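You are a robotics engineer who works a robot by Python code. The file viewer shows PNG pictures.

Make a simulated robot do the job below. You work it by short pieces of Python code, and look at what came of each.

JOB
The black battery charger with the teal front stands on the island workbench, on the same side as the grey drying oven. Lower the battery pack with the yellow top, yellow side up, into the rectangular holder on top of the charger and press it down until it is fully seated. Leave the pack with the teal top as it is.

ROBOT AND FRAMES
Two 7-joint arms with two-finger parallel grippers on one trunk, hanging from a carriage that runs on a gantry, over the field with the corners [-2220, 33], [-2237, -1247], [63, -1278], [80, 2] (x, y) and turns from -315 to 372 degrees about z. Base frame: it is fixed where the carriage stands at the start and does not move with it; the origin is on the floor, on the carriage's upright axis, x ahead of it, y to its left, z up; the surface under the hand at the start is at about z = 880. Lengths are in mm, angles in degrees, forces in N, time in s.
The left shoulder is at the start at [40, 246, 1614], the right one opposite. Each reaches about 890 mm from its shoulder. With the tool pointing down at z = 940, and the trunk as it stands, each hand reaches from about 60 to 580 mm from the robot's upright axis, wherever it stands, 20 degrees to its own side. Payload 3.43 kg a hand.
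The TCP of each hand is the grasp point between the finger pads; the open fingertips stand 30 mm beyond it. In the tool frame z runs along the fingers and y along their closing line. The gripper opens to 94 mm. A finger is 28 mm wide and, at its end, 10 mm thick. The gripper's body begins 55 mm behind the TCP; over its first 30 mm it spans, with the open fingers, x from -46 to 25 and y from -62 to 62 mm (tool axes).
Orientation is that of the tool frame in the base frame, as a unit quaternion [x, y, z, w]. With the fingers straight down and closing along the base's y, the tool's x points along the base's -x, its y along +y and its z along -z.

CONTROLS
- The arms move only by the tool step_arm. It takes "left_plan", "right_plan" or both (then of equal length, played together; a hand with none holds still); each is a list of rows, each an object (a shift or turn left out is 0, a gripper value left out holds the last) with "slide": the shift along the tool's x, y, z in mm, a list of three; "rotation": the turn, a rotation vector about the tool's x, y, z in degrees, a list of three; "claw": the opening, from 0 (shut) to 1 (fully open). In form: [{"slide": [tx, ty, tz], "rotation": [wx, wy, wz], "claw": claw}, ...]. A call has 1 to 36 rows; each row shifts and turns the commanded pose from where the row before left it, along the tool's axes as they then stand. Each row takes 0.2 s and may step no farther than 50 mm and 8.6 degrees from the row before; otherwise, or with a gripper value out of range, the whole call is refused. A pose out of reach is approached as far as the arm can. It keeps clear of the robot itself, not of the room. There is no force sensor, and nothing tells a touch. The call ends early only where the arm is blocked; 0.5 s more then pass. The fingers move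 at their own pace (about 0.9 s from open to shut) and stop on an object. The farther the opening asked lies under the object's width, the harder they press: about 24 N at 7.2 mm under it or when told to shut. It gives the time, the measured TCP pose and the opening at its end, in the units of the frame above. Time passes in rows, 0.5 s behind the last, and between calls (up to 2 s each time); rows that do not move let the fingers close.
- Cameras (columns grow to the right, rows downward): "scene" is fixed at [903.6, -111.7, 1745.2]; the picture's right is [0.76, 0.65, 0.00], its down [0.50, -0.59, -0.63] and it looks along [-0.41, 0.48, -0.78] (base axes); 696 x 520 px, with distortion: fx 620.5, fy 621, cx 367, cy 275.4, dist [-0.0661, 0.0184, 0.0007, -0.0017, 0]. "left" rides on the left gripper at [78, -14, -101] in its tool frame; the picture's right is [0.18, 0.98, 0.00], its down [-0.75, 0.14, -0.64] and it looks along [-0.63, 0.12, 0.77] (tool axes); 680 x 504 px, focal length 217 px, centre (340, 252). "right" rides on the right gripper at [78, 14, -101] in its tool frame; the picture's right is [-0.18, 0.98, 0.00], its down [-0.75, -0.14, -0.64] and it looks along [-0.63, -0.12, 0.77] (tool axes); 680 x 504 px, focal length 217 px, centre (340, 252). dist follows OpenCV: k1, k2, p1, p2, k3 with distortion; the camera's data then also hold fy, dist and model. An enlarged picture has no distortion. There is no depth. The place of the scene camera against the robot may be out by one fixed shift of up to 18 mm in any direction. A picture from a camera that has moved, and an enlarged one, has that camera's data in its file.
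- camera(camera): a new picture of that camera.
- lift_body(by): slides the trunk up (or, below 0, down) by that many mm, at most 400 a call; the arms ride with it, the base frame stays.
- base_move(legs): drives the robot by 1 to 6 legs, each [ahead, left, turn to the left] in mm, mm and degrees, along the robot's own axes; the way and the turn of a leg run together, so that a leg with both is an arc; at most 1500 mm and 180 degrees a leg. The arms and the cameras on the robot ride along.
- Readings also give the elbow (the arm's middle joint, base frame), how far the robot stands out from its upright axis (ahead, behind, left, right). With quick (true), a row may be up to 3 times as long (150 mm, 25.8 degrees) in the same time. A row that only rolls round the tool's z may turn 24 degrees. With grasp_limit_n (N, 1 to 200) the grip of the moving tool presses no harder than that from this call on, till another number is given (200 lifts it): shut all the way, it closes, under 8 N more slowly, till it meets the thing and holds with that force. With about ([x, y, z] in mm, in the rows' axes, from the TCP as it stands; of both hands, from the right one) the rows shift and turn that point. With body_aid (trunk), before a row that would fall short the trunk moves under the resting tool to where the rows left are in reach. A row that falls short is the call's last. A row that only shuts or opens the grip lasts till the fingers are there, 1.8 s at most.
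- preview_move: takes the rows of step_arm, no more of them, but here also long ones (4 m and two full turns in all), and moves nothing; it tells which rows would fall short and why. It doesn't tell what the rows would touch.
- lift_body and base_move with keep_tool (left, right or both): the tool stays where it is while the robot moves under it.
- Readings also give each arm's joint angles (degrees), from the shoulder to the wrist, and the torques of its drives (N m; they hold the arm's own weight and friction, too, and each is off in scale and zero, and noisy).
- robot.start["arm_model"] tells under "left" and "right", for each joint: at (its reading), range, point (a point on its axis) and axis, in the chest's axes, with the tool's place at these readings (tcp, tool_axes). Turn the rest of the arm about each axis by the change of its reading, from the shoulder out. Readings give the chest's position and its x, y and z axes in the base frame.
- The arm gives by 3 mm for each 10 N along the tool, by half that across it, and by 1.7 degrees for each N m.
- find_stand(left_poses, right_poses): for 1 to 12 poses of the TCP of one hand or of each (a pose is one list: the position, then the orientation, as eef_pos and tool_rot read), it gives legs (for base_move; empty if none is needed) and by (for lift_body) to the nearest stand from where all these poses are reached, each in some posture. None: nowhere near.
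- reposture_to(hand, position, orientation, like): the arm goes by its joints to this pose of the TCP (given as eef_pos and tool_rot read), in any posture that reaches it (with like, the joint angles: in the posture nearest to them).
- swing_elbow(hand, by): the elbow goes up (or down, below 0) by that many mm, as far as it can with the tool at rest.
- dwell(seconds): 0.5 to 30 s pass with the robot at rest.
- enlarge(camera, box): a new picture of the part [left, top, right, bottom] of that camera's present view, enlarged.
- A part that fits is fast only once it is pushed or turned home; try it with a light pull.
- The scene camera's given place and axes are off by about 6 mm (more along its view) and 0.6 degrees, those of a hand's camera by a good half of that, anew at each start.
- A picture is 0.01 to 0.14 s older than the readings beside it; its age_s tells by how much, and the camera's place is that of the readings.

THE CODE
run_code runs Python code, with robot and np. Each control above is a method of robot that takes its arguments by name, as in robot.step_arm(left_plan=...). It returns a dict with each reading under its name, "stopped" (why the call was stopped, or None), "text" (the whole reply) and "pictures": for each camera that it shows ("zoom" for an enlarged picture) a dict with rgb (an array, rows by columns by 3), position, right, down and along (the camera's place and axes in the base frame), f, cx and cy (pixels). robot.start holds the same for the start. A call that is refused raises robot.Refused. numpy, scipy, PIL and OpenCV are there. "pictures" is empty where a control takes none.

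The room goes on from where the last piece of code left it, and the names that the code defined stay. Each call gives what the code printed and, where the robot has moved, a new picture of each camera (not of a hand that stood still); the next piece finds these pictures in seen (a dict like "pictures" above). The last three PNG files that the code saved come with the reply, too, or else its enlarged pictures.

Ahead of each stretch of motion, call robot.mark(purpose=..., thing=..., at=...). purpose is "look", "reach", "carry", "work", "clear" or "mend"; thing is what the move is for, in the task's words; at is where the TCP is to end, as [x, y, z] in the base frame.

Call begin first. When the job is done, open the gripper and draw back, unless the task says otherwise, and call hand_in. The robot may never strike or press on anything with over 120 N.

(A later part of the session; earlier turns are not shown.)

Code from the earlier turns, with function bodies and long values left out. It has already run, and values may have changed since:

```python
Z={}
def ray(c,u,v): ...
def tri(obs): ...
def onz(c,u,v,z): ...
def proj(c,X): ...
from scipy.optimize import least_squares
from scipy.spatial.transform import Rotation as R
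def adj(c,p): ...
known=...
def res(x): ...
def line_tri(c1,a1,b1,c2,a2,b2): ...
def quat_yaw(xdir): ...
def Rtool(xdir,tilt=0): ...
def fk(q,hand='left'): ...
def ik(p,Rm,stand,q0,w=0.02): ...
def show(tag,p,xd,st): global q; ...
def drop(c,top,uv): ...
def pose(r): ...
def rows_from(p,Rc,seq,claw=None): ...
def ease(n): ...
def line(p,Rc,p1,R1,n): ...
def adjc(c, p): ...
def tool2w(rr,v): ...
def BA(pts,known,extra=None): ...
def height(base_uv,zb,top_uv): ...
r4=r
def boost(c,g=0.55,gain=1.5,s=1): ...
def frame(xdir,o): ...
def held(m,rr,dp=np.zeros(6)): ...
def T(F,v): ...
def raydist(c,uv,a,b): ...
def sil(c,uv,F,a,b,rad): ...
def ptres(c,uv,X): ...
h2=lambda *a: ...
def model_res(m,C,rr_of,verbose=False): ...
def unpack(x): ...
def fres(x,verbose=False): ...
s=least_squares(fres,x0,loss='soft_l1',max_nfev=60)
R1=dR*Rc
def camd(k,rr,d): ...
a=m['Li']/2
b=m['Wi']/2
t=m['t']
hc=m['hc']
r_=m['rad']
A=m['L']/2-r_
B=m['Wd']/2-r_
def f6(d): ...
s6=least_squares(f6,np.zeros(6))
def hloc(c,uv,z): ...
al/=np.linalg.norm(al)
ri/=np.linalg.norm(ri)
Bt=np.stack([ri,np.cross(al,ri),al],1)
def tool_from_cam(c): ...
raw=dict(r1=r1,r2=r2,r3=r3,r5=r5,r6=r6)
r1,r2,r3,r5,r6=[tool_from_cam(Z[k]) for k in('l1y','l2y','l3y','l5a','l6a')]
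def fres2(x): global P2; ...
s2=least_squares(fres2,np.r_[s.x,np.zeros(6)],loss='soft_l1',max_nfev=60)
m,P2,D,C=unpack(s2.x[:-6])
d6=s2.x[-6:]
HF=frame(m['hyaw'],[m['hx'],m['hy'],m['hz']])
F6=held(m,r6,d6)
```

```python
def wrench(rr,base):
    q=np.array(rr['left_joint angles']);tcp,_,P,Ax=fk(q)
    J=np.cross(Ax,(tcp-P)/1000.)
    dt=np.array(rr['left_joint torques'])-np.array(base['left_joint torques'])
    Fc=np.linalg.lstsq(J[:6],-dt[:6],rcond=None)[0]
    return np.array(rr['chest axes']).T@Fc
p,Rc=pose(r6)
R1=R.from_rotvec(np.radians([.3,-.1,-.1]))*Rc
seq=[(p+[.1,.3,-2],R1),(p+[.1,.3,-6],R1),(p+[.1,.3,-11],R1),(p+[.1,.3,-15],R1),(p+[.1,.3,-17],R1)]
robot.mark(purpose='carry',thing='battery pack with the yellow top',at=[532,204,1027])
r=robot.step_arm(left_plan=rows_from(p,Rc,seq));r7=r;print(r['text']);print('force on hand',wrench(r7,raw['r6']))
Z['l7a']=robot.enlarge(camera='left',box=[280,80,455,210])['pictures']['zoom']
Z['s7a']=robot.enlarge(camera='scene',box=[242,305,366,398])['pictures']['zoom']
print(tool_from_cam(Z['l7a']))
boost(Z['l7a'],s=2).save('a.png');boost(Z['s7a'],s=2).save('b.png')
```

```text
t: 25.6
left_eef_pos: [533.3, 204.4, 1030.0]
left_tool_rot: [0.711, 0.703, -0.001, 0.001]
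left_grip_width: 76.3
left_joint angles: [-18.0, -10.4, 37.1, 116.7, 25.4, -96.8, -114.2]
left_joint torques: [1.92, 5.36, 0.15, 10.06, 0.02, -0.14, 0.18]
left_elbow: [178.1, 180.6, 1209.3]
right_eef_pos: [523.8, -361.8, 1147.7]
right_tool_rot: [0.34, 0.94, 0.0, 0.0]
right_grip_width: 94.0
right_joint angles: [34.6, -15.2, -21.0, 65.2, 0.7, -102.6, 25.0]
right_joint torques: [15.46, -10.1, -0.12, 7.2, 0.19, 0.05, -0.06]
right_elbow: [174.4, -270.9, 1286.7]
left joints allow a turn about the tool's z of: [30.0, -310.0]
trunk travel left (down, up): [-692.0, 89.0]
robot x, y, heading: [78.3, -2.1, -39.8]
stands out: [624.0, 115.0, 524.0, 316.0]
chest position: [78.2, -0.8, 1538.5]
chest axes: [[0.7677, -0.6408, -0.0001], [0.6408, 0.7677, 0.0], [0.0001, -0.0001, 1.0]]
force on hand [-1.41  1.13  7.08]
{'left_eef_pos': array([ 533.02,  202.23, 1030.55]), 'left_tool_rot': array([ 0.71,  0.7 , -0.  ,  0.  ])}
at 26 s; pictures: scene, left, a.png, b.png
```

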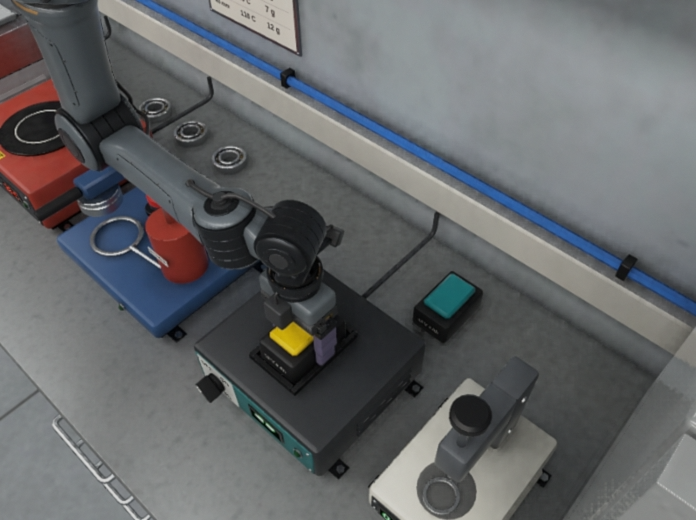

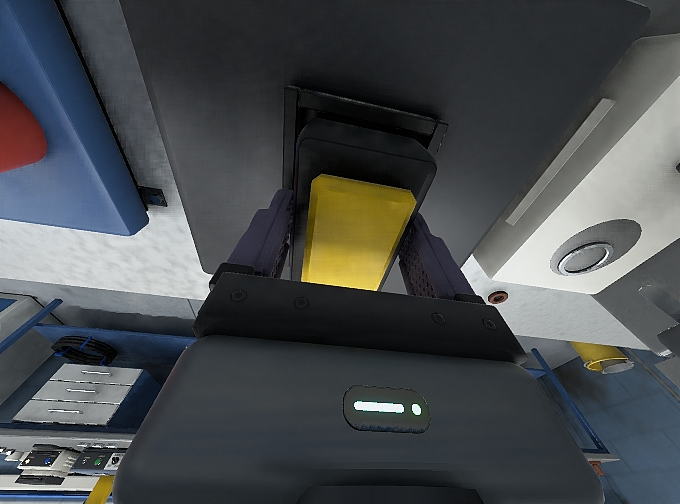

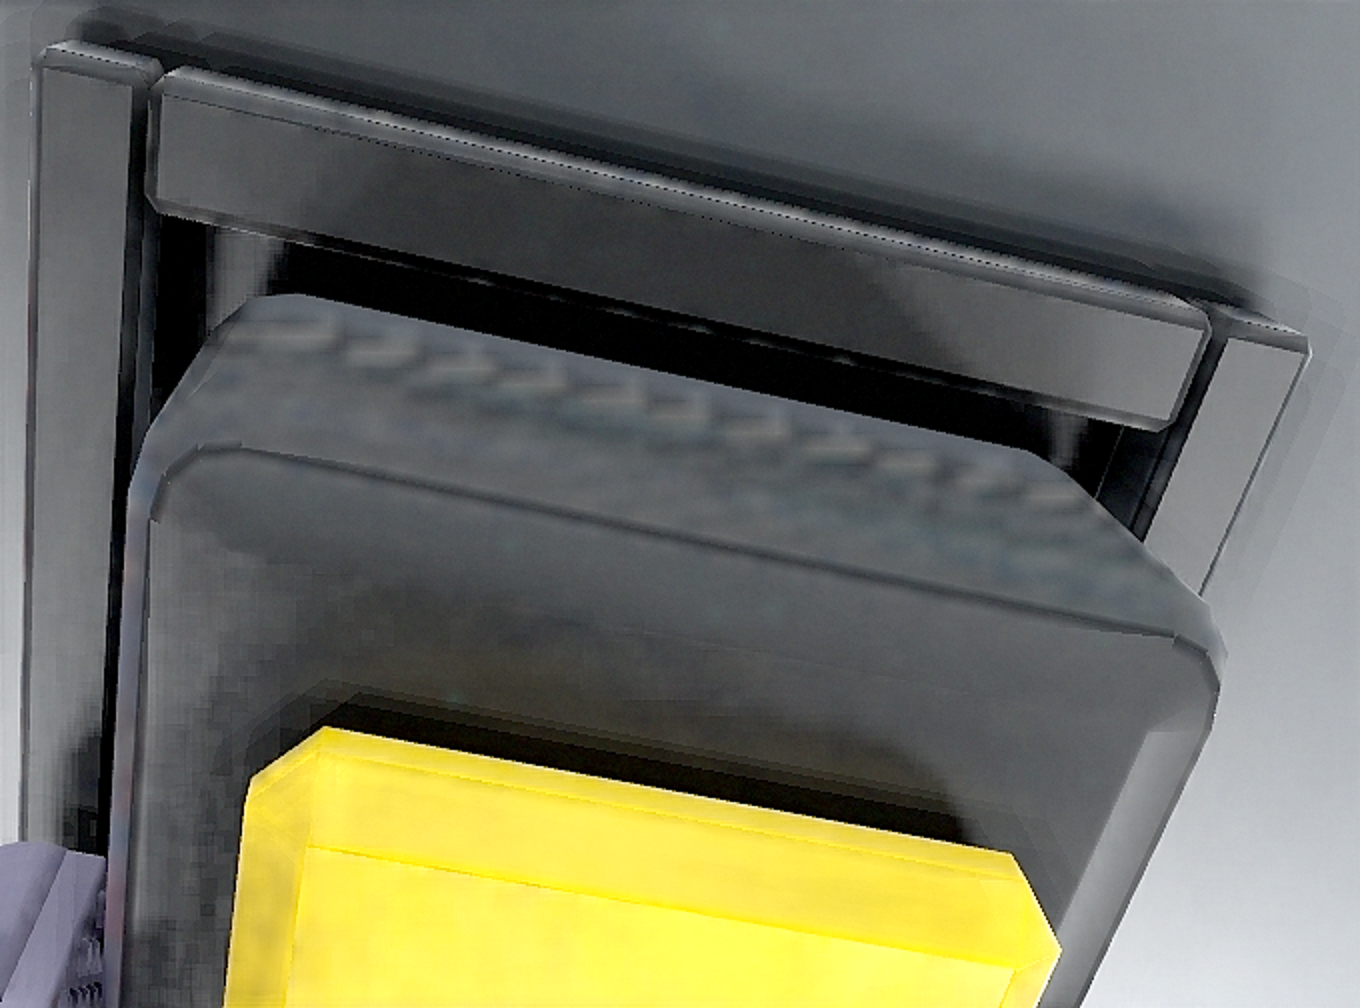

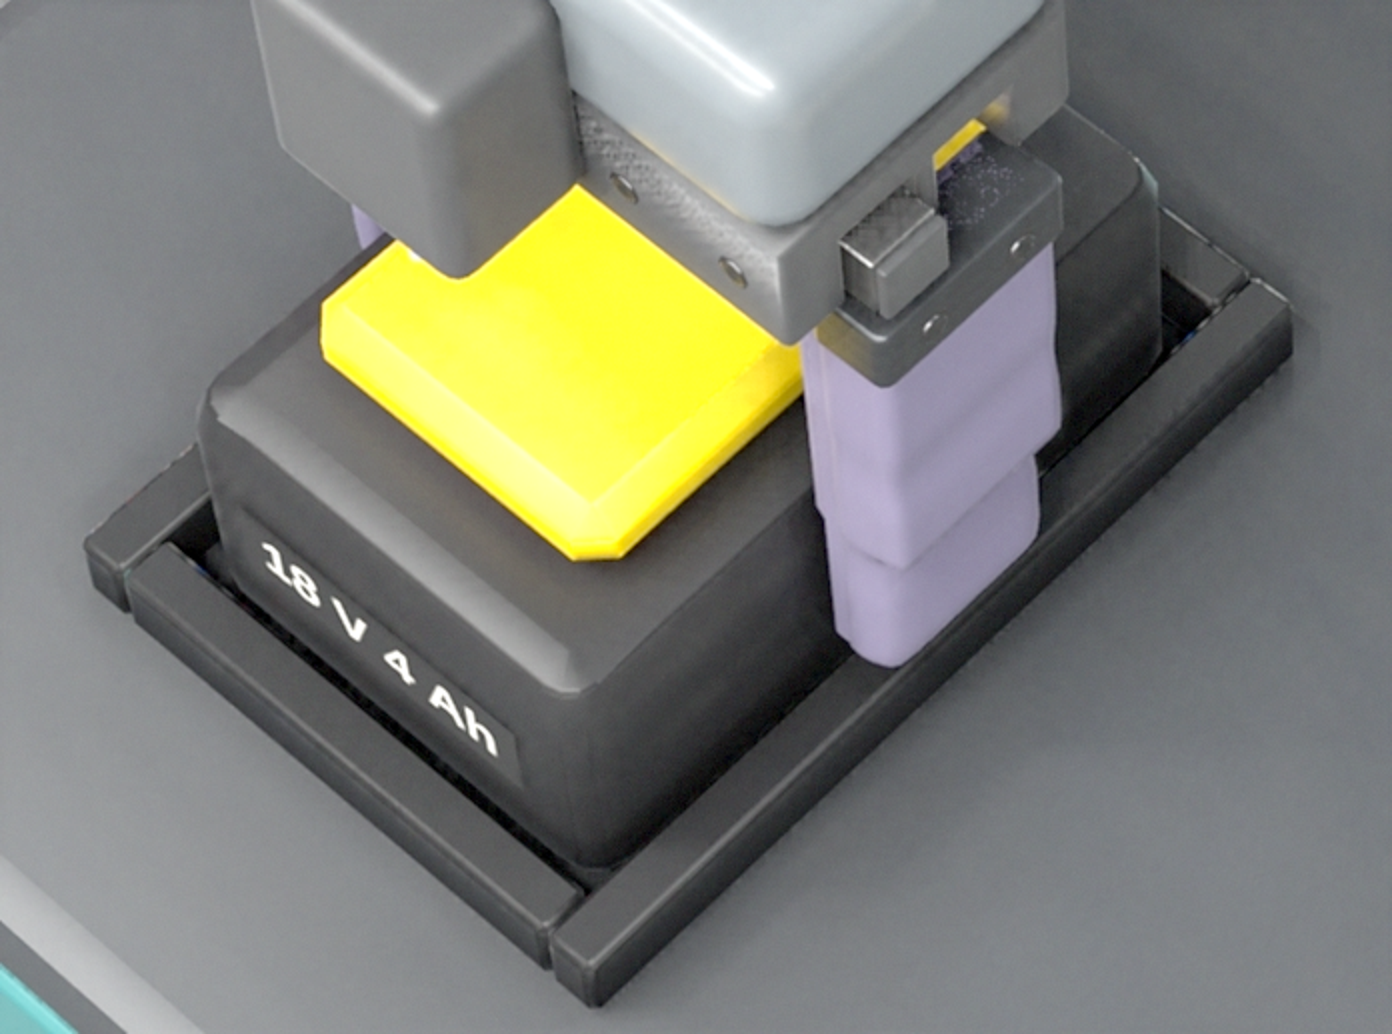

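```python
cs=adjc(Z['s5a'],P2['s']);a=m['Li']/2;b=m['Wi']/2;t=m['t']
print('outer wall',drop(cs,T(HF,(-a-t+.5,b+t-.5,0)),h2(597,1006)),drop(cs,T(HF,(-a-t,-b,0)),h2(132,612)),drop(cs,T(HF,(a+t-1,b+t,0)),h2(1293,352)))
# inner foot lines of the -x wall and the +y wall
def footdepth(uv,p0,p1):
    zs=np.arange(0,25,.1);e=[abs(raydist(cs,uv,T(HF,(*p0,-z)),T(HF,(*p1,-z)))) for z in zs];return zs[np.argmin(e)]
print('inner',footdepth(h2(245,518),(0,-b),(9,-b)),footdepth(h2(1140,297),(a,0),(a,9)))
def cap_z(k,uv):
    c=adjc(Z[k],P2['s']);return c
robot.mark(purpose='work',thing='battery pack with the yellow top, press into the holder',at=[532,204,1026])
r=robot.step_arm(left_plan=[{'slide':[0,0,2.5]},{'slide':[0,0,2.5]},{'slide':[0,0,2]},{'slide':[0,0,0]}]);r8=r;print(r['text']);print('force on hand',wrench(r8,raw['r6']))
Z['l8a']=robot.enlarge(camera='left',box=[280,80,455,210])['pictures']['zoom']
Z['s8a']=robot.enlarge(camera='scene',box=[242,305,366,398])['pictures']['zoom']
print(tool_from_cam(Z['l8a']))
boost(Z['l8a'],s=2).save('a.png');boost(Z['s8a'],s=2).save('b.png')
```

```text
outer wall (np.float64(10.25), np.float64(0.45113940124098534)) (np.float64(9.0), np.float64(0.691535617308279)) (np.float64(10.0), np.float64(0.4442420478026331))
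inner 9.8 10.5
t: 26.5
left_eef_pos: [534.0, 204.2, 1029.7]
left_tool_rot: [0.712, 0.703, 0.0, 0.001]
left_grip_width: 76.3
left_joint angles: [-17.9, -10.5, 37.3, 116.6, 25.2, -96.8, -114.4]
left_joint torques: [-0.14, 2.71, 0.83, 3.95, 0.02, 0.75, -0.03]
left_elbow: [178.5, 177.6, 1210.9]
right_eef_pos: [523.1, -361.2, 1146.8]
right_tool_rot: [0.34, 0.94, 0.0, 0.0]
right_grip_width: 94.0
right_joint angles: [34.6, -15.1, -21.0, 65.1, 0.7, -102.5, 25.0]
right_joint torques: [15.48, -10.41, -0.3, 6.54, 0.08, 0.02, 0.03]
right_elbow: [175.2, -273.4, 1289.3]
left joints allow a turn about the tool's z of: [20.0, -320.0]
trunk travel left (down, up): [-692.0, 89.0]
robot x, y, heading: [78.3, -2.2, -39.9]
stands out: [624.0, 114.0, 525.0, 316.0]
chest position: [78.5, -0.7, 1538.7]
chest axes: [[0.7677, -0.6408, 0.0002], [0.6408, 0.7677, 0.0004], [-0.0004, -0.0002, 1.0]]
force on hand [-5.08 -0.33 26.25]
{'left_eef_pos': array([ 533.99,  202.82, 1029.47]), 'left_tool_rot': array([ 0.71,  0.7 , -0.  ,  0.  ])}
at 27 s; pictures: scene, a.png, b.png
```

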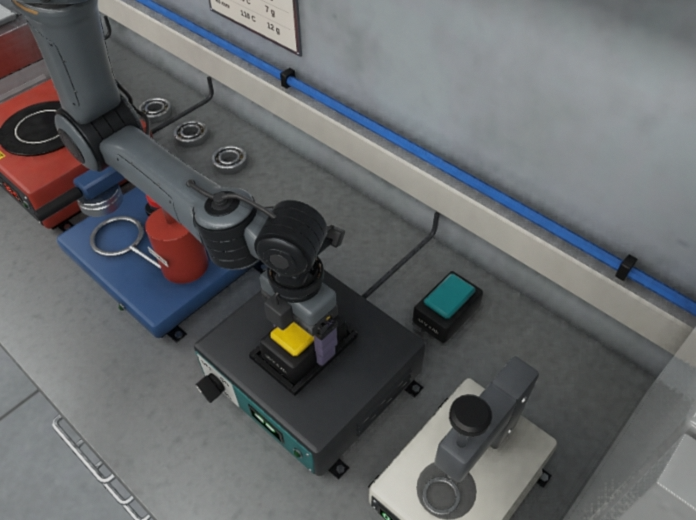

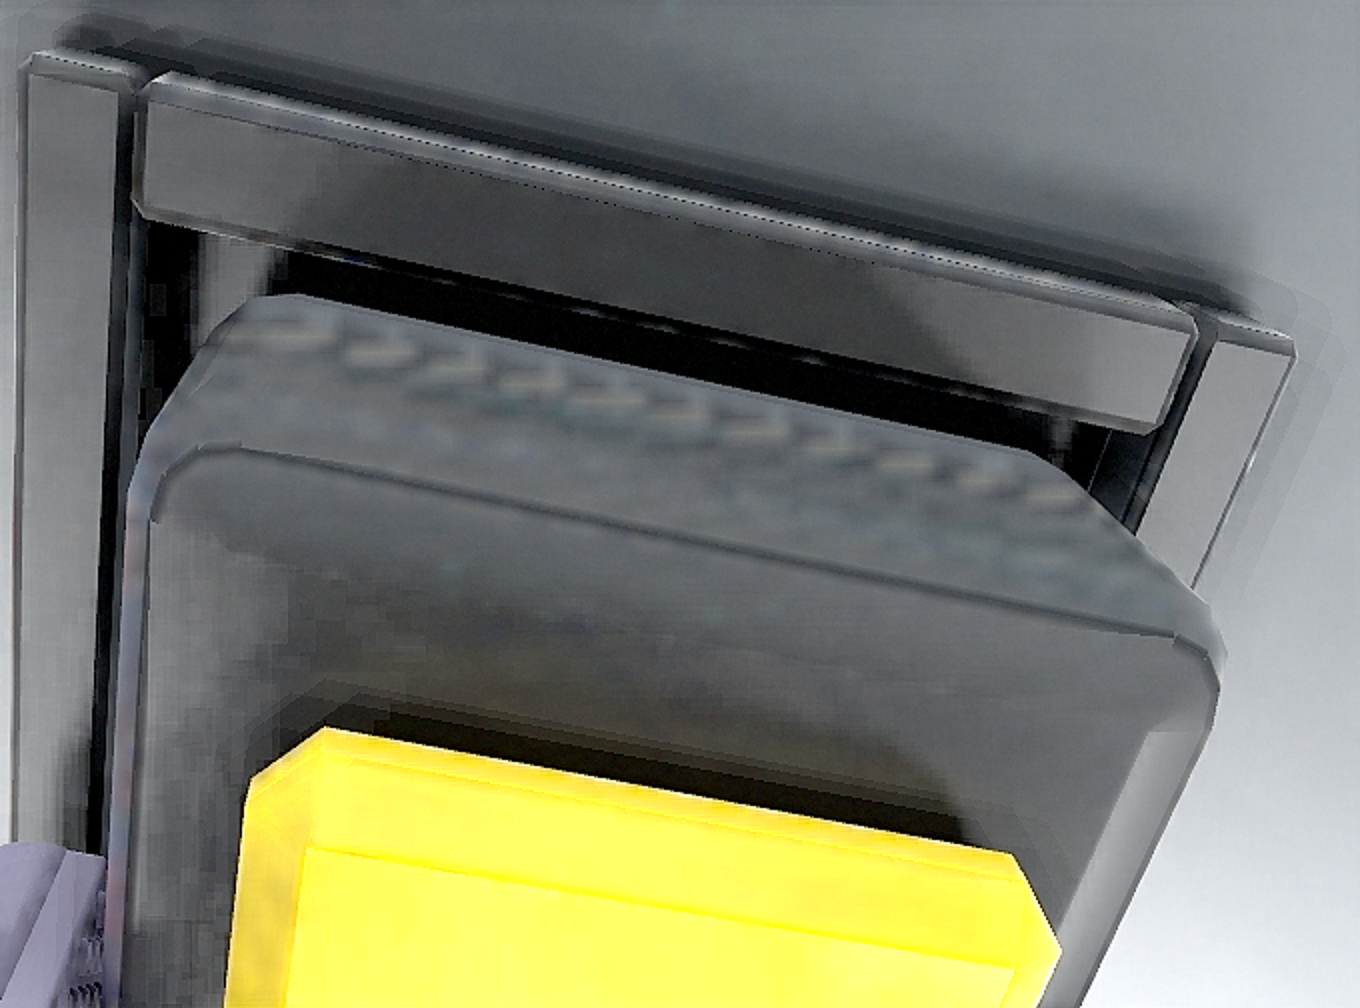

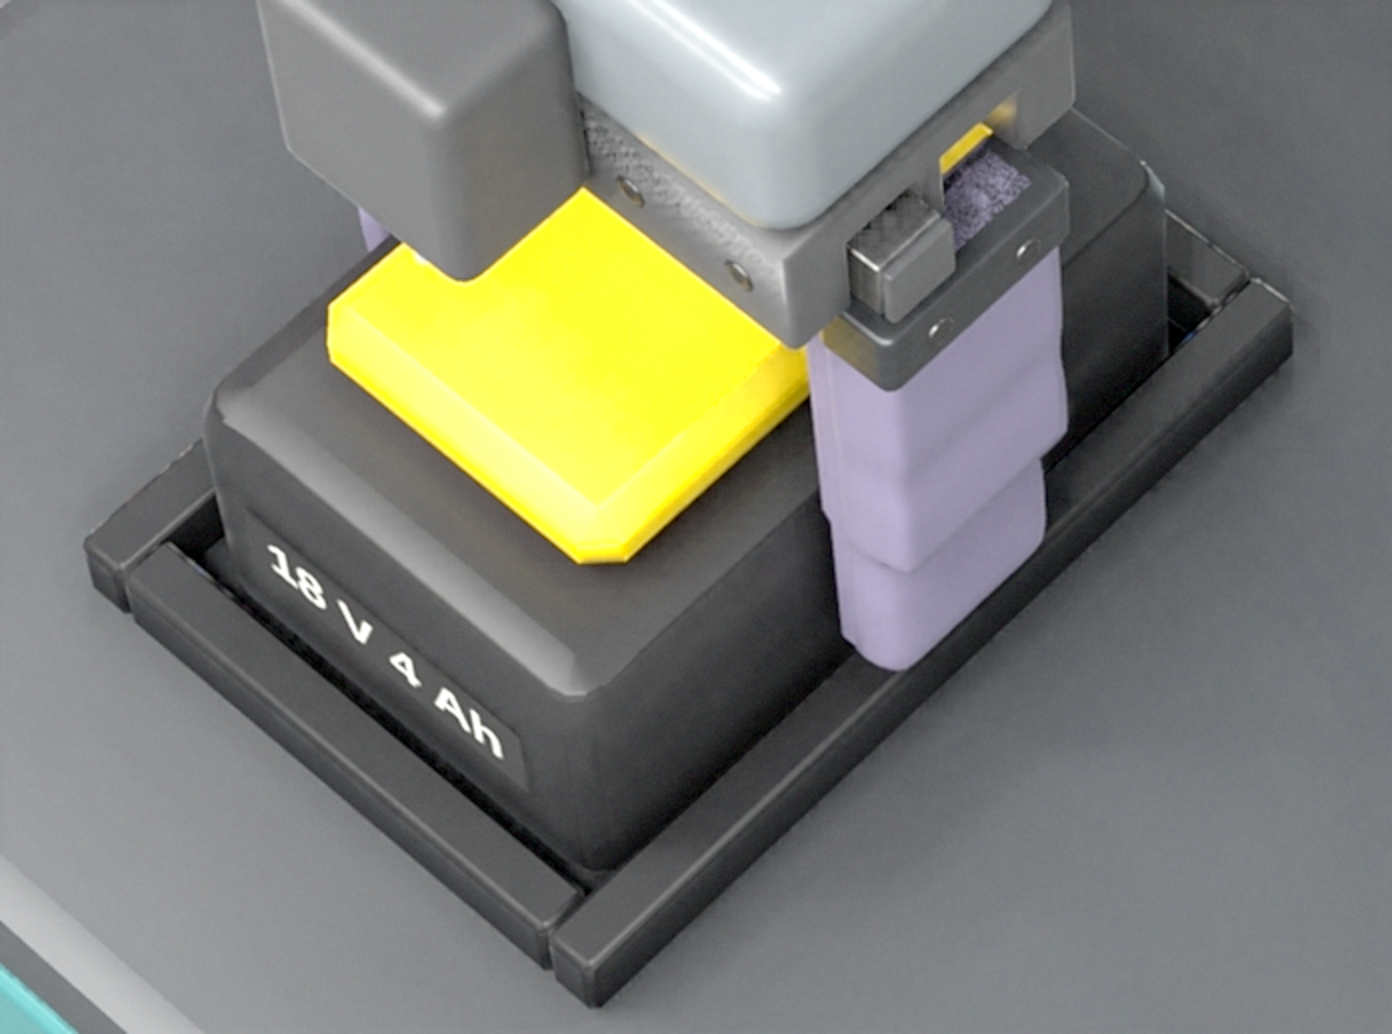

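```python
r=robot.step_arm(left_plan=[{'slide':[0,0,2.5]},{'slide':[0,0,2]},{'slide':[0,0,0]}]);r9=r;print(r['left_eef_pos'],r['left_grip_width'],r['stopped'],r['left_joint torques']);print('force on hand',wrench(r9,raw['r6']))
Z['l9a']=robot.enlarge(camera='left',box=[280,80,455,210])['pictures']['zoom']
Z['s9a']=robot.enlarge(camera='scene',box=[242,305,366,398])['pictures']['zoom']
print(tool_from_cam(Z['l9a']))
import cv2
def shift(k1,k2,box):
    x0,y0,x1,y1=box;g=lambda k:cv2.cvtColor(Z[k]['rgb'],cv2.COLOR_RGB2GRAY).astype(np.float32)
    a=g(k1)[y0:y1,x0:x1];res=cv2.matchTemplate(g(k2),a,cv2.TM_CCOEFF_NORMED);_,mx,_,(u,v)=cv2.minMaxLoc(res)
    sub=lambda l,c,r_:0.5*(l-r_)/(l-2*c+r_)
    return round(u+sub(*res[v,u-1:u+2])-x0,2),round(v+sub(*res[v-1:v+2,u])-y0,2),round(mx,3)
lab=(125,265,262,388)
print('label shift px',shift('s7a','s8a',lab),shift('s8a','s9a',lab))
print('px per mm down',proj(cs,T(HF,(-54,0,9)))-proj(cs,T(HF,(-54,0,10))),'per mm +x',proj(cs,T(HF,(-54,1,10)))-proj(cs,T(HF,(-54,0,10))))
boost(Z['l9a'],s=1).save('a.png');boost(Z['s9a'],s=1).save('b.png')
```

```text
[534.3, 205.3, 1027.7] 76.3 None [-0.72, 0.79, 0.64, 2.45, -0.04, 1.06, 0.04]
force on hand [-4.44  0.7  30.75]
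{'left_eef_pos': array([ 533.94,  204.27, 1027.51]), 'left_tool_rot': array([ 0.71,  0.7 , -0.  ,  0.  ])}
label shift px (np.float32(2.73), np.float32(1.39), 0.982) (np.float32(0.99), np.float32(0.39), 0.977)
px per mm down [0.42 2.05] per mm +x [2.74 2.28]
at 27 s; pictures: scene, a.png, b.png
```

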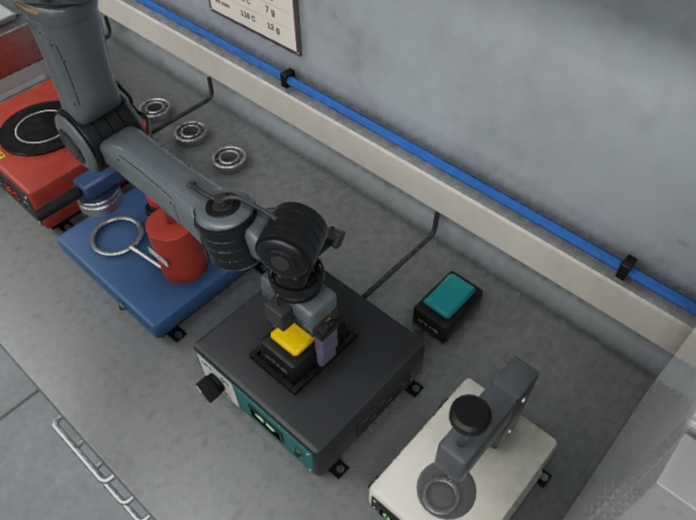

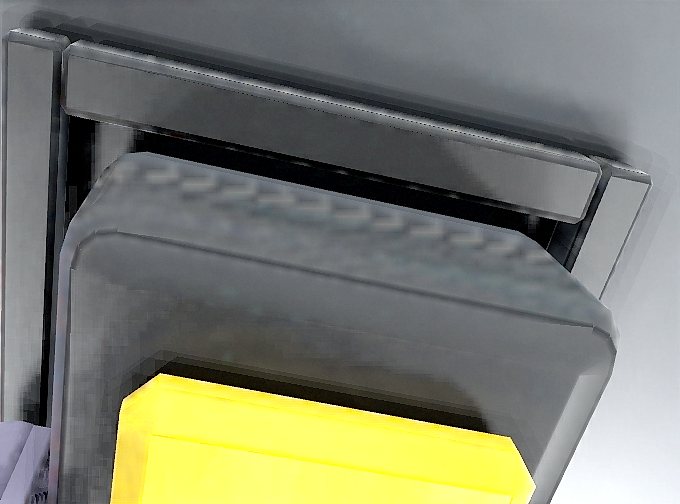

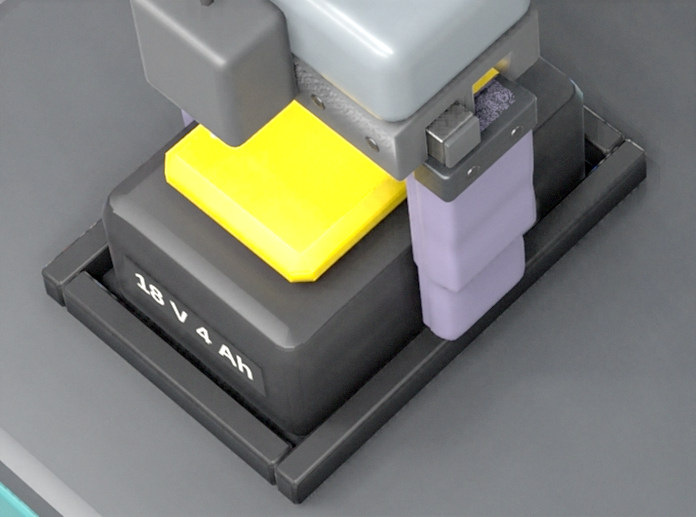

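```python
robot.mark(purpose='work',thing='battery pack with the yellow top, light pull to check the seat',at=[533,204,1030])
r=robot.step_arm(left_plan=[{'slide':[0,0,-5]},{'slide':[0,0,-5]},{'slide':[0,0,-3]},{'slide':[0,0,-2]},{'slide':[0,0,0]}]);r10=r;print(r['left_eef_pos'],r['left_grip_width'],r['stopped'],r['left_joint torques']);print('force on hand',wrench(r10,raw['r6']))
Z['l10a']=robot.enlarge(camera='left',box=[280,80,455,210])['pictures']['zoom']
Z['s10a']=robot.enlarge(camera='scene',box=[242,305,366,398])['pictures']['zoom']
print(tool_from_cam(Z['l10a']))
print('label shift px',shift('s9a','s10a',lab),shift('s7a','s10a',lab))
boost(Z['l10a'],s=1).save('a.png');boost(Z['s10a'],s=1).save('b.png')
```

```text
[531.5, 203.3, 1031.3] 76.3 None [2.3, 5.92, 0.89, 12.14, 0.09, 0.13, 0.02]
force on hand [-0.05  0.41  0.95]
{'left_eef_pos': array([ 532.42,  201.81, 1031.72]), 'left_tool_rot': array([ 0.71,  0.7 , -0.  , -0.  ])}
label shift px (np.float32(-10.16), np.float32(-8.91), 0.99) (np.float32(-5.96), np.float32(-7.12), 0.985)
at 28 s; pictures: scene, left, a.png, b.png
```

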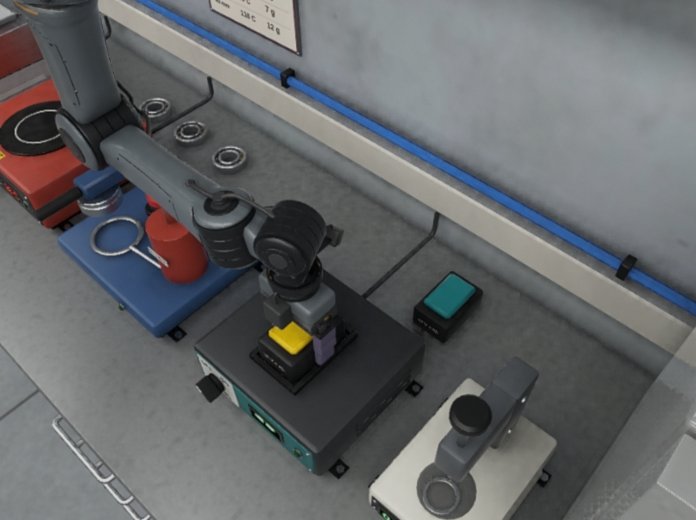

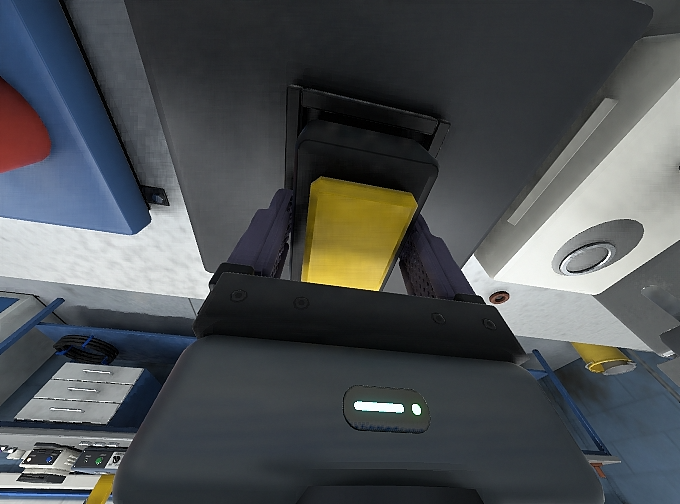

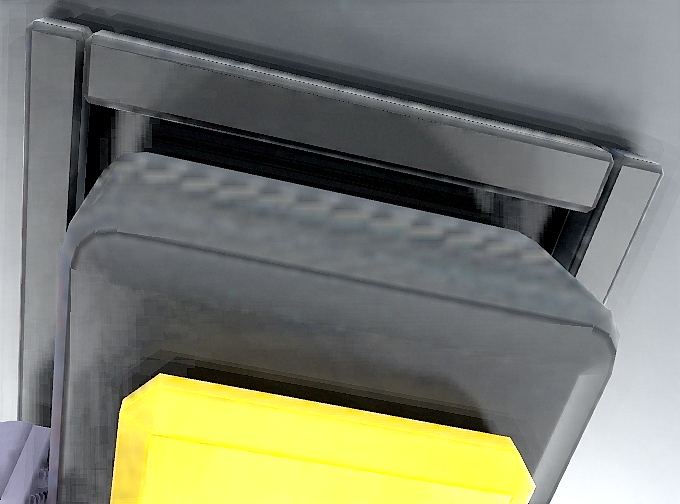

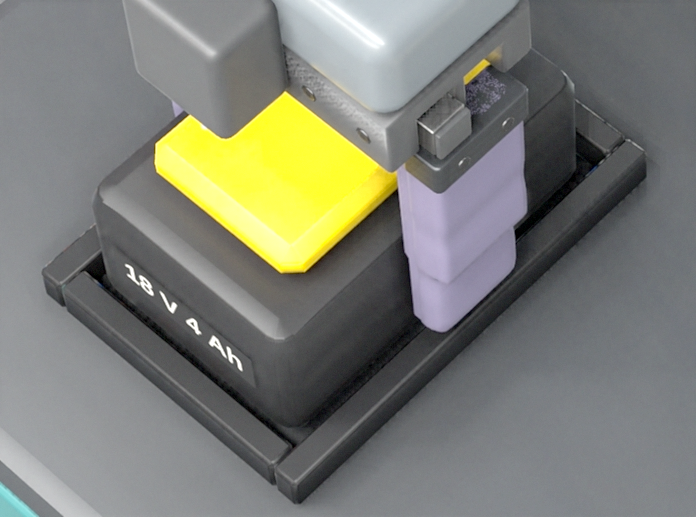

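```python
a=m['Li']/2;b=m['Wi']/2;t=m['t'];hc=m['hc']
HV=[(a+t-hc,-b-t+hc,0),(a+t-hc,-b-hc,0),(a+t-hc,b+hc,0),(a+t-hc,b+t-hc,0),(a+hc,-b+hc,0),(a+hc,b-hc,0)]
def fitshot(n,uvs,cap,slip=0):
    rr=tool_from_cam(Z['l%da'%n]);mm=dict(m);mm['pz']-=slip
    def f(d):
        c=camd('l%da'%n,rr,d);cs=camd('s%da'%n,rr,d);F=held(mm,rr,d);o=[]
        for uv,v in zip(uvs,HV): o+=list(ptres(c,np.array(uv)/2,T(HF,v))/.2)
        o+=list((ptres(cs,np.array(cap)/2,T(F,(-m['cl']/2,m['cw']/2,m['Ht'])))-[-.1,-.1])/.25)
        return np.r_[o,d/[1,1,1,.2,.2,.2]]
    s=least_squares(f,np.zeros(6));F=held(mm,rr,s.x)
    print(n,'bottom centre',HF[1].T@(F[0]-HF[0]),'rot',np.degrees(R.from_matrix(F[1]@HF[1].T).as_rotvec()),'d',s.x,'cost',round(s.cost,1))
fitshot(7,[(43,66),(131,85),(1227,338),(1305,352),(159,196),(1169,418)],(593,502))
fitshot(8,[(29,73),(119,93),(1215,340),(1291,354),(143,201),(1159,422)],(598,505))
rr=tool_from_cam(Z['l8a']);cs=adjc(Z['s8a'],P2['s'])
for w in (38.2,35): print(w,[(proj(cs,tool2w(rr,v))*2).round(0) for v in([-14,w+10,30],[-14,w,30],[14,w+10,30])])
Z['sfr']=robot.enlarge(camera='scene',box=[190,350,340,480])['pictures']['zoom']
Z['ssd']=robot.enlarge(camera='scene',box=[280,320,370,400])['pictures']['zoom']
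boost(Z['sfr'],g=.8,gain=1.3).save('a.png');boost(Z['ssd'],g=.5,gain=1.8).save('b.png')
```

```text
7 bottom centre [ -0.56   1.15 -10.2 ] rot [-0.04 -0.01  0.16] d [-0.08  1.05 -0.14  0.03  0.03  0.11] cost 2.9
8 bottom centre [ -0.12   1.86 -10.55] rot [ 0.08 -0.01  0.01] d [-0.34  0.78  0.59  0.03 -0.01  0.06] cost 2.2
38.2 [array([887., 693.]), array([830., 647.]), array([1039.,  550.])]
35 [array([869., 678.]), array([812., 633.]), array([1021.,  536.])]
at 28 s; pictures: a.png, b.png
```

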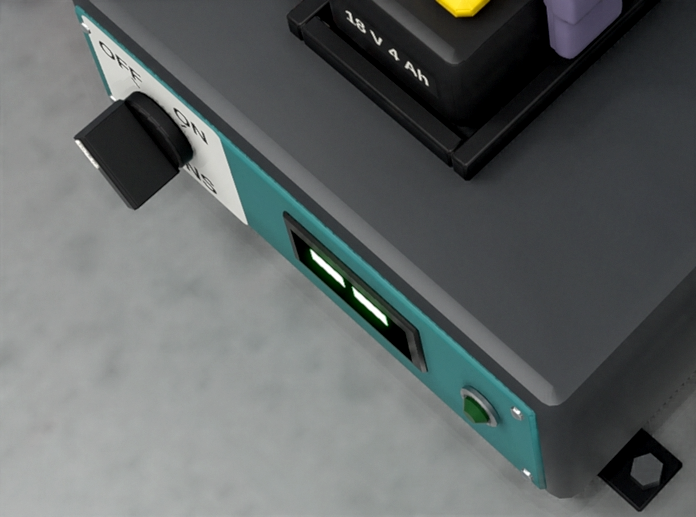

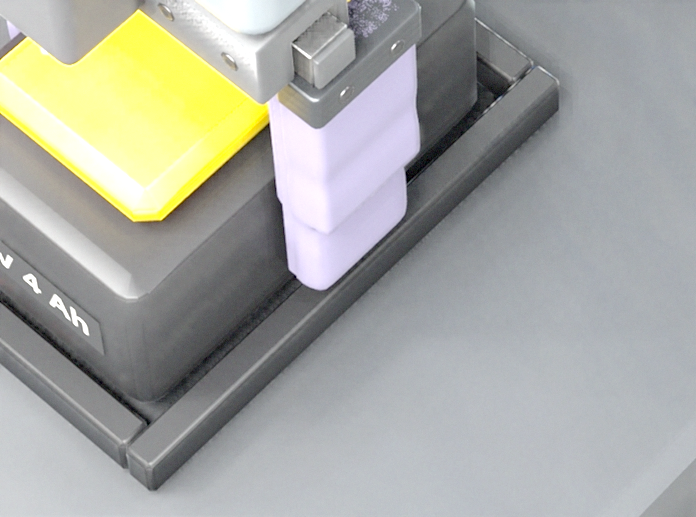

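```python
robot.mark(purpose='work',thing='battery pack with the yellow top, lift clear and press home again',at=[531.5,204.5,1027.5])
dz=[-4,-8,-6,0,6,8,5,3,3,3,2.5,1.5,0,0,0]
rows=[{'slide':[0,0,z]} for z in dz];rows[2]['slide']=[.3,-.7,-6];rows[3]['slide']=[.3,-.7,0]
print(sum(dz))
r=robot.step_arm(left_plan=rows);r11=r;print(r['left_eef_pos'],r['left_grip_width'],r['stopped'],r['left_joint torques']);print('force on hand',wrench(r11,raw['r6']))
def snap(n):
    Z['l%da'%n]=robot.enlarge(camera='left',box=[280,80,455,210])['pictures']['zoom']
    Z['s%da'%n]=robot.enlarge(camera='scene',box=[242,305,366,398])['pictures']['zoom']
    Z['s%df'%n]=robot.enlarge(camera='scene',box=[190,350,340,480])['pictures']['zoom']
    print(tool_from_cam(Z['l%da'%n]))
    boost(Z['l%da'%n],s=1).save('a.png');boost(Z['s%da'%n],s=1).save('b.png');boost(Z['s%df'%n],g=.8,gain=1.3).save('c.png')
snap(11)
print('label shift px',shift('s7a','s11a',lab))
```

```text
14.0
[533.1, 204.9, 1027.3] 76.3 None [-0.33, 1.33, 0.53, 3.46, -0.09, 0.61, -0.11]
force on hand [-3.5   1.03 27.11]
{'left_eef_pos': array([ 533.44,  204.26, 1027.44]), 'left_tool_rot': array([0.71, 0.7 , 0.  , 0.  ])}
label shift px (np.float32(2.34), np.float32(-2.34), 0.963)
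at 31 s; pictures: scene, left, a.png, b.png, c.png
```

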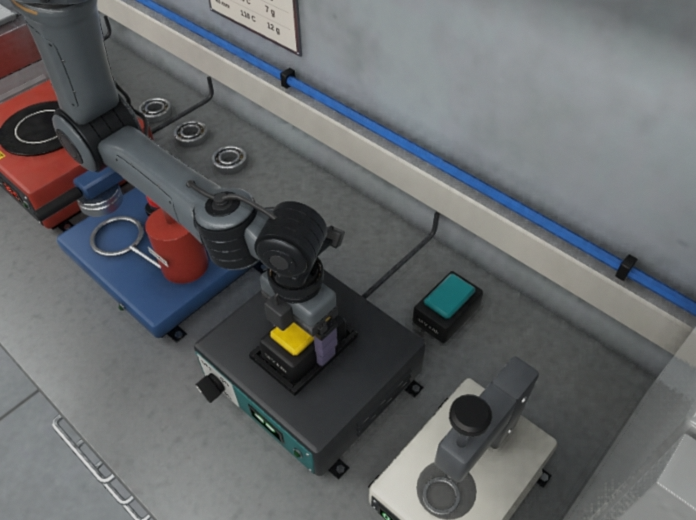

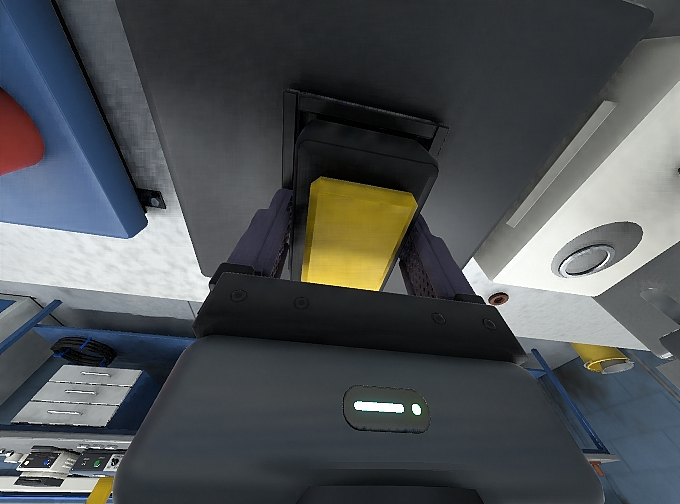

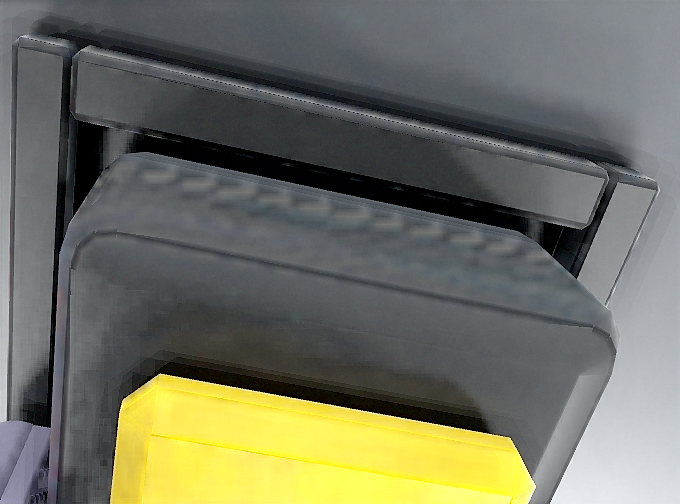

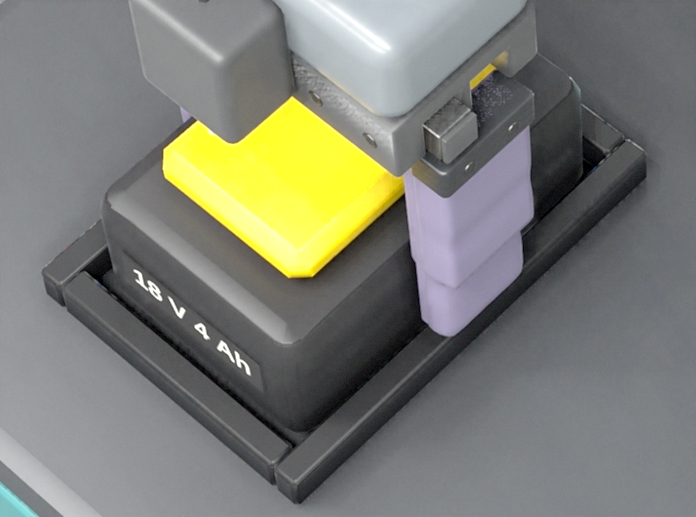

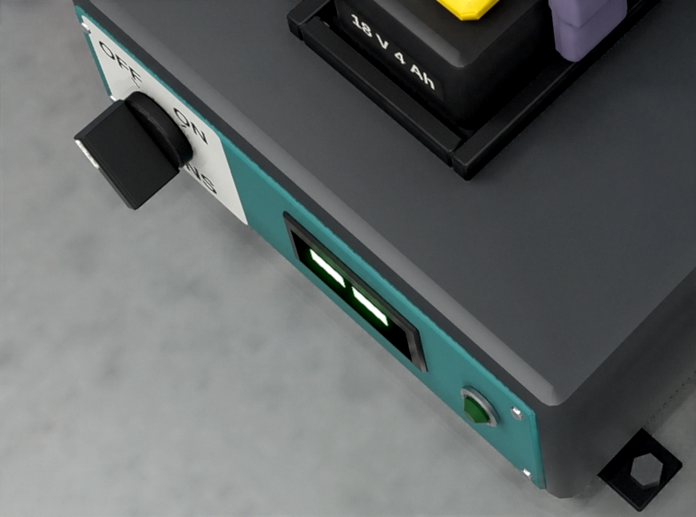

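```python
robot.mark(purpose='work',thing='battery pack with the yellow top, light pull to check the seat',at=[532,204.5,1029])
r=robot.step_arm(left_plan=[{'slide':[0,0,z]} for z in(-4,-4,-2.5,-1.2,0)]);r12=r;print(r['left_eef_pos'],r['left_grip_width'],r['stopped'],r['left_joint torques']);print('force on hand',wrench(r12,raw['r6']))
snap(12)
print('label shift px',shift('s11a','s12a',lab))
print('rim in hand cam L,R',shift('l11a','l12a',(12,28,110,125)),shift('l11a','l12a',(560,150,655,230)),'pack',shift('l11a','l12a',(110,360,220,450)))
```

```text
[530.6, 204.9, 1028.6] 76.3 None [2.22, 5.77, 0.83, 12.25, 0.14, 0.16, -0.01]
force on hand [0.38 0.56 0.53]
{'left_eef_pos': array([ 529.75,  204.04, 1028.7 ]), 'left_tool_rot': array([ 0.71,  0.7 , -0.  , -0.  ])}
label shift px (np.float32(-9.05), np.float32(-8.17), 0.988)
rim in hand cam L,R (np.float32(23.31), np.float32(-1.02), 0.916) (np.float32(16.77), np.float32(-1.89), 0.95) pack (np.float32(0.04), np.float32(-0.02), 0.997)
at 33 s; pictures: scene, a.png, b.png, c.png
```

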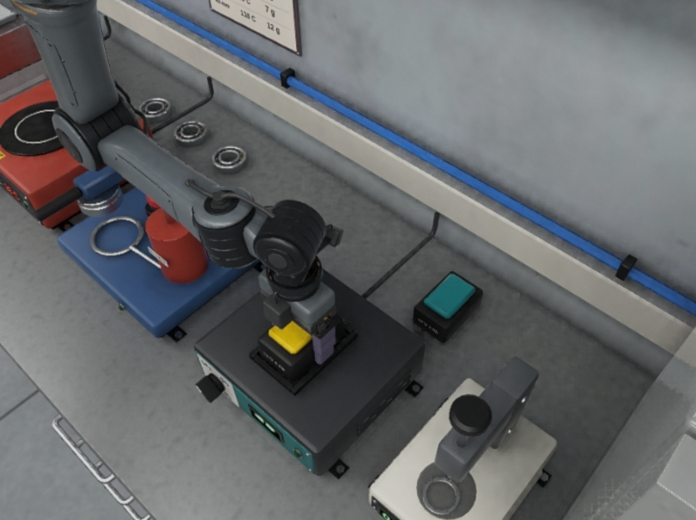

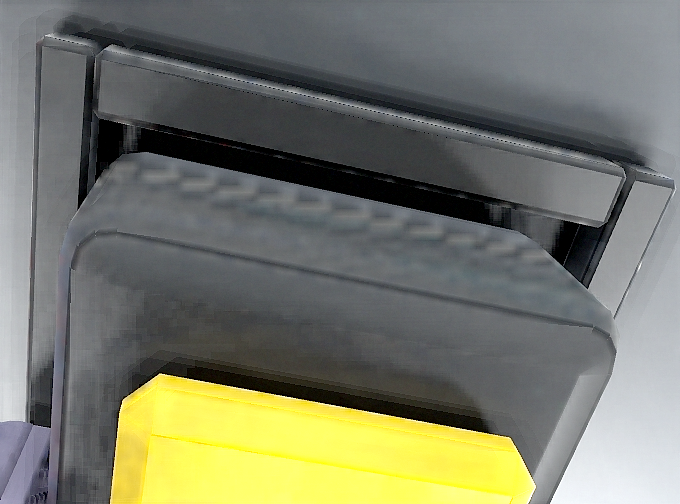

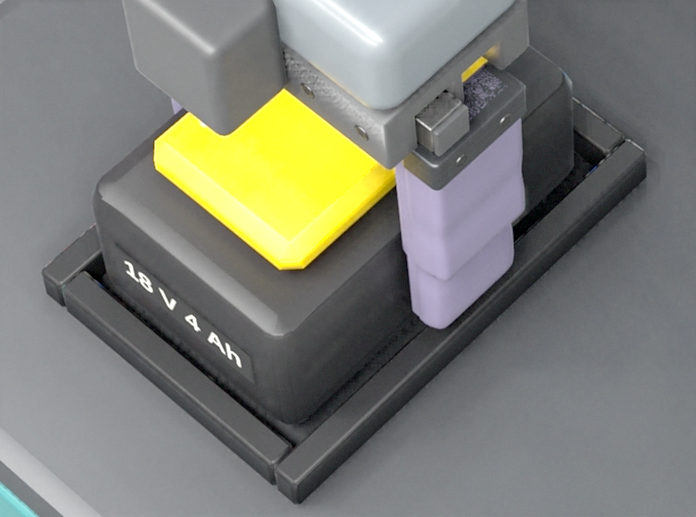

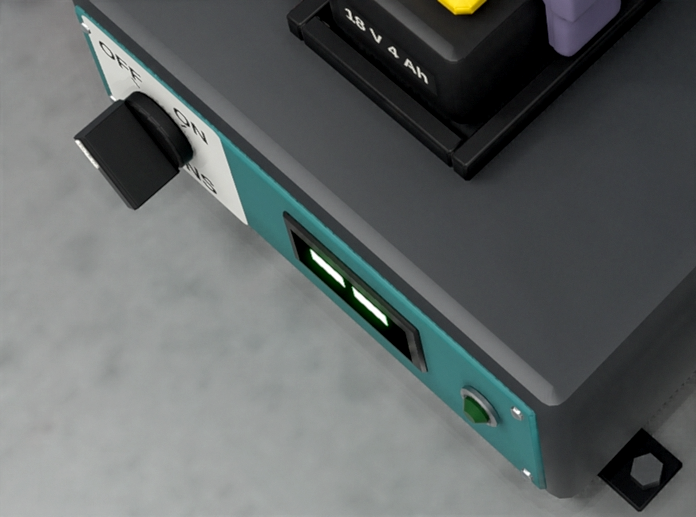

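```python
robot.mark(purpose='work',thing='battery pack with the yellow top, press it home from above',at=[531.5,204.5,1069])
rows=[{'slide':[0,1.0,1.3]},{'slide':[0,0,2]},{'claw':0.97},{'slide':[0,0,-12]},{'slide':[0,0,-22]},{'slide':[0,0,-15]},{'claw':0},{'slide':[0,0,3]},{'slide':[0,0,3]},{'slide':[0,0,3]}]
r=robot.step_arm(left_plan=rows);r13=r;print(r['left_eef_pos'],r['left_grip_width'],r['stopped'],r['left_joint torques'],r['left_elbow']);print('force on hand',wrench(r13,raw['r6']))
snap(13)
print('label shift px',shift('s11a','s13a',lab))
```

```text
[532.4, 204.0, 1069.3] 0.0 None [0.55, 3.06, 1.29, 4.44, -0.04, 1.18, 0.0] [177.9, 198.4, 1214.2]
force on hand [-6.7  -1.03 25.22]
{'left_eef_pos': array([ 532.15,  204.06, 1070.35]), 'left_tool_rot': array([ 0.71,  0.7 , -0.  ,  0.  ])}
label shift px (np.float32(0.78), np.float32(1.03), 0.988)
at 37 s; pictures: scene, left, a.png, b.png, c.png
```

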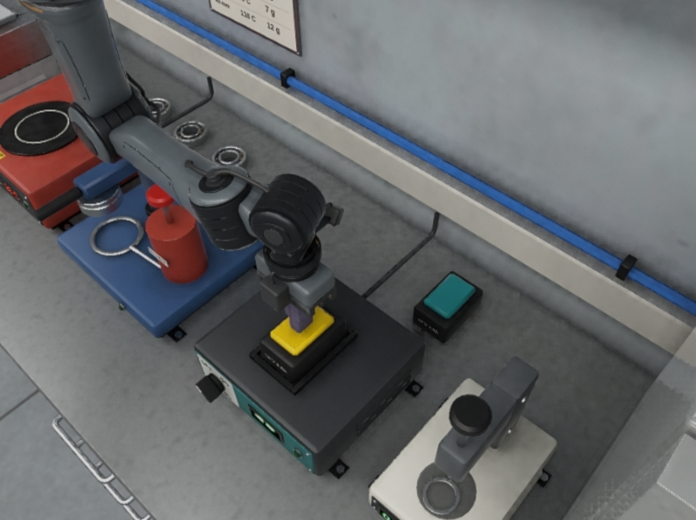

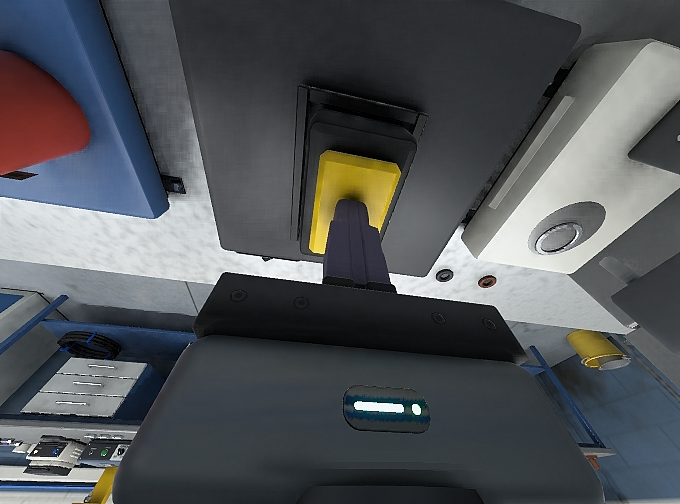

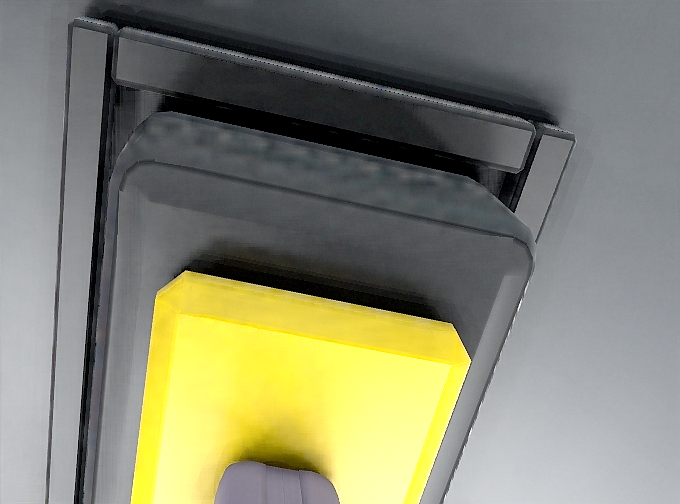

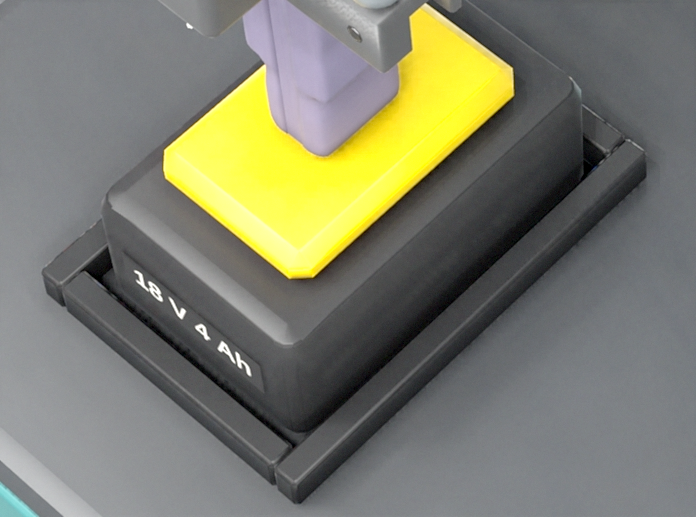

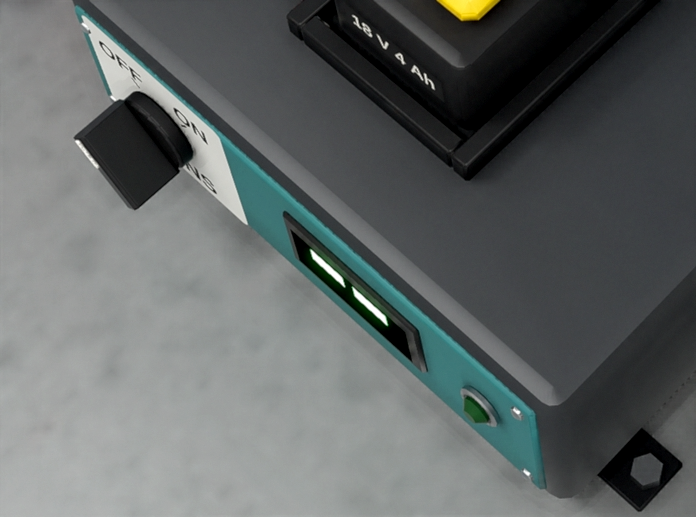

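```python
rows=[{'slide':[-.2,-1.1,3]} for _ in range(4)]+[{'slide':[0,0,0]}]*2
r=robot.step_arm(left_plan=rows);r14=r;print(r['left_eef_pos'],r['left_grip_width'],r['stopped'],r['left_joint torques'],r['left_elbow']);print('force on hand',wrench(r14,raw['r6']))
snap(14)
print('label shift px',shift('s13a','s14a',lab))
```

```text
[532.3, 204.0, 1069.3] 0.0 None [-4.55, -2.28, -0.4, -5.14, 0.01, 0.89, 0.0] [176.9, 202.2, 1214.1]
force on hand [-5.45 -0.39 52.02]
{'left_eef_pos': array([ 532.5 ,  204.3 , 1069.54]), 'left_tool_rot': array([0.71, 0.7 , 0.  , 0.  ])}
label shift px (np.float32(0.28), np.float32(-0.14), 0.987)
at 38 s; pictures: scene, a.png, b.png, c.png
```

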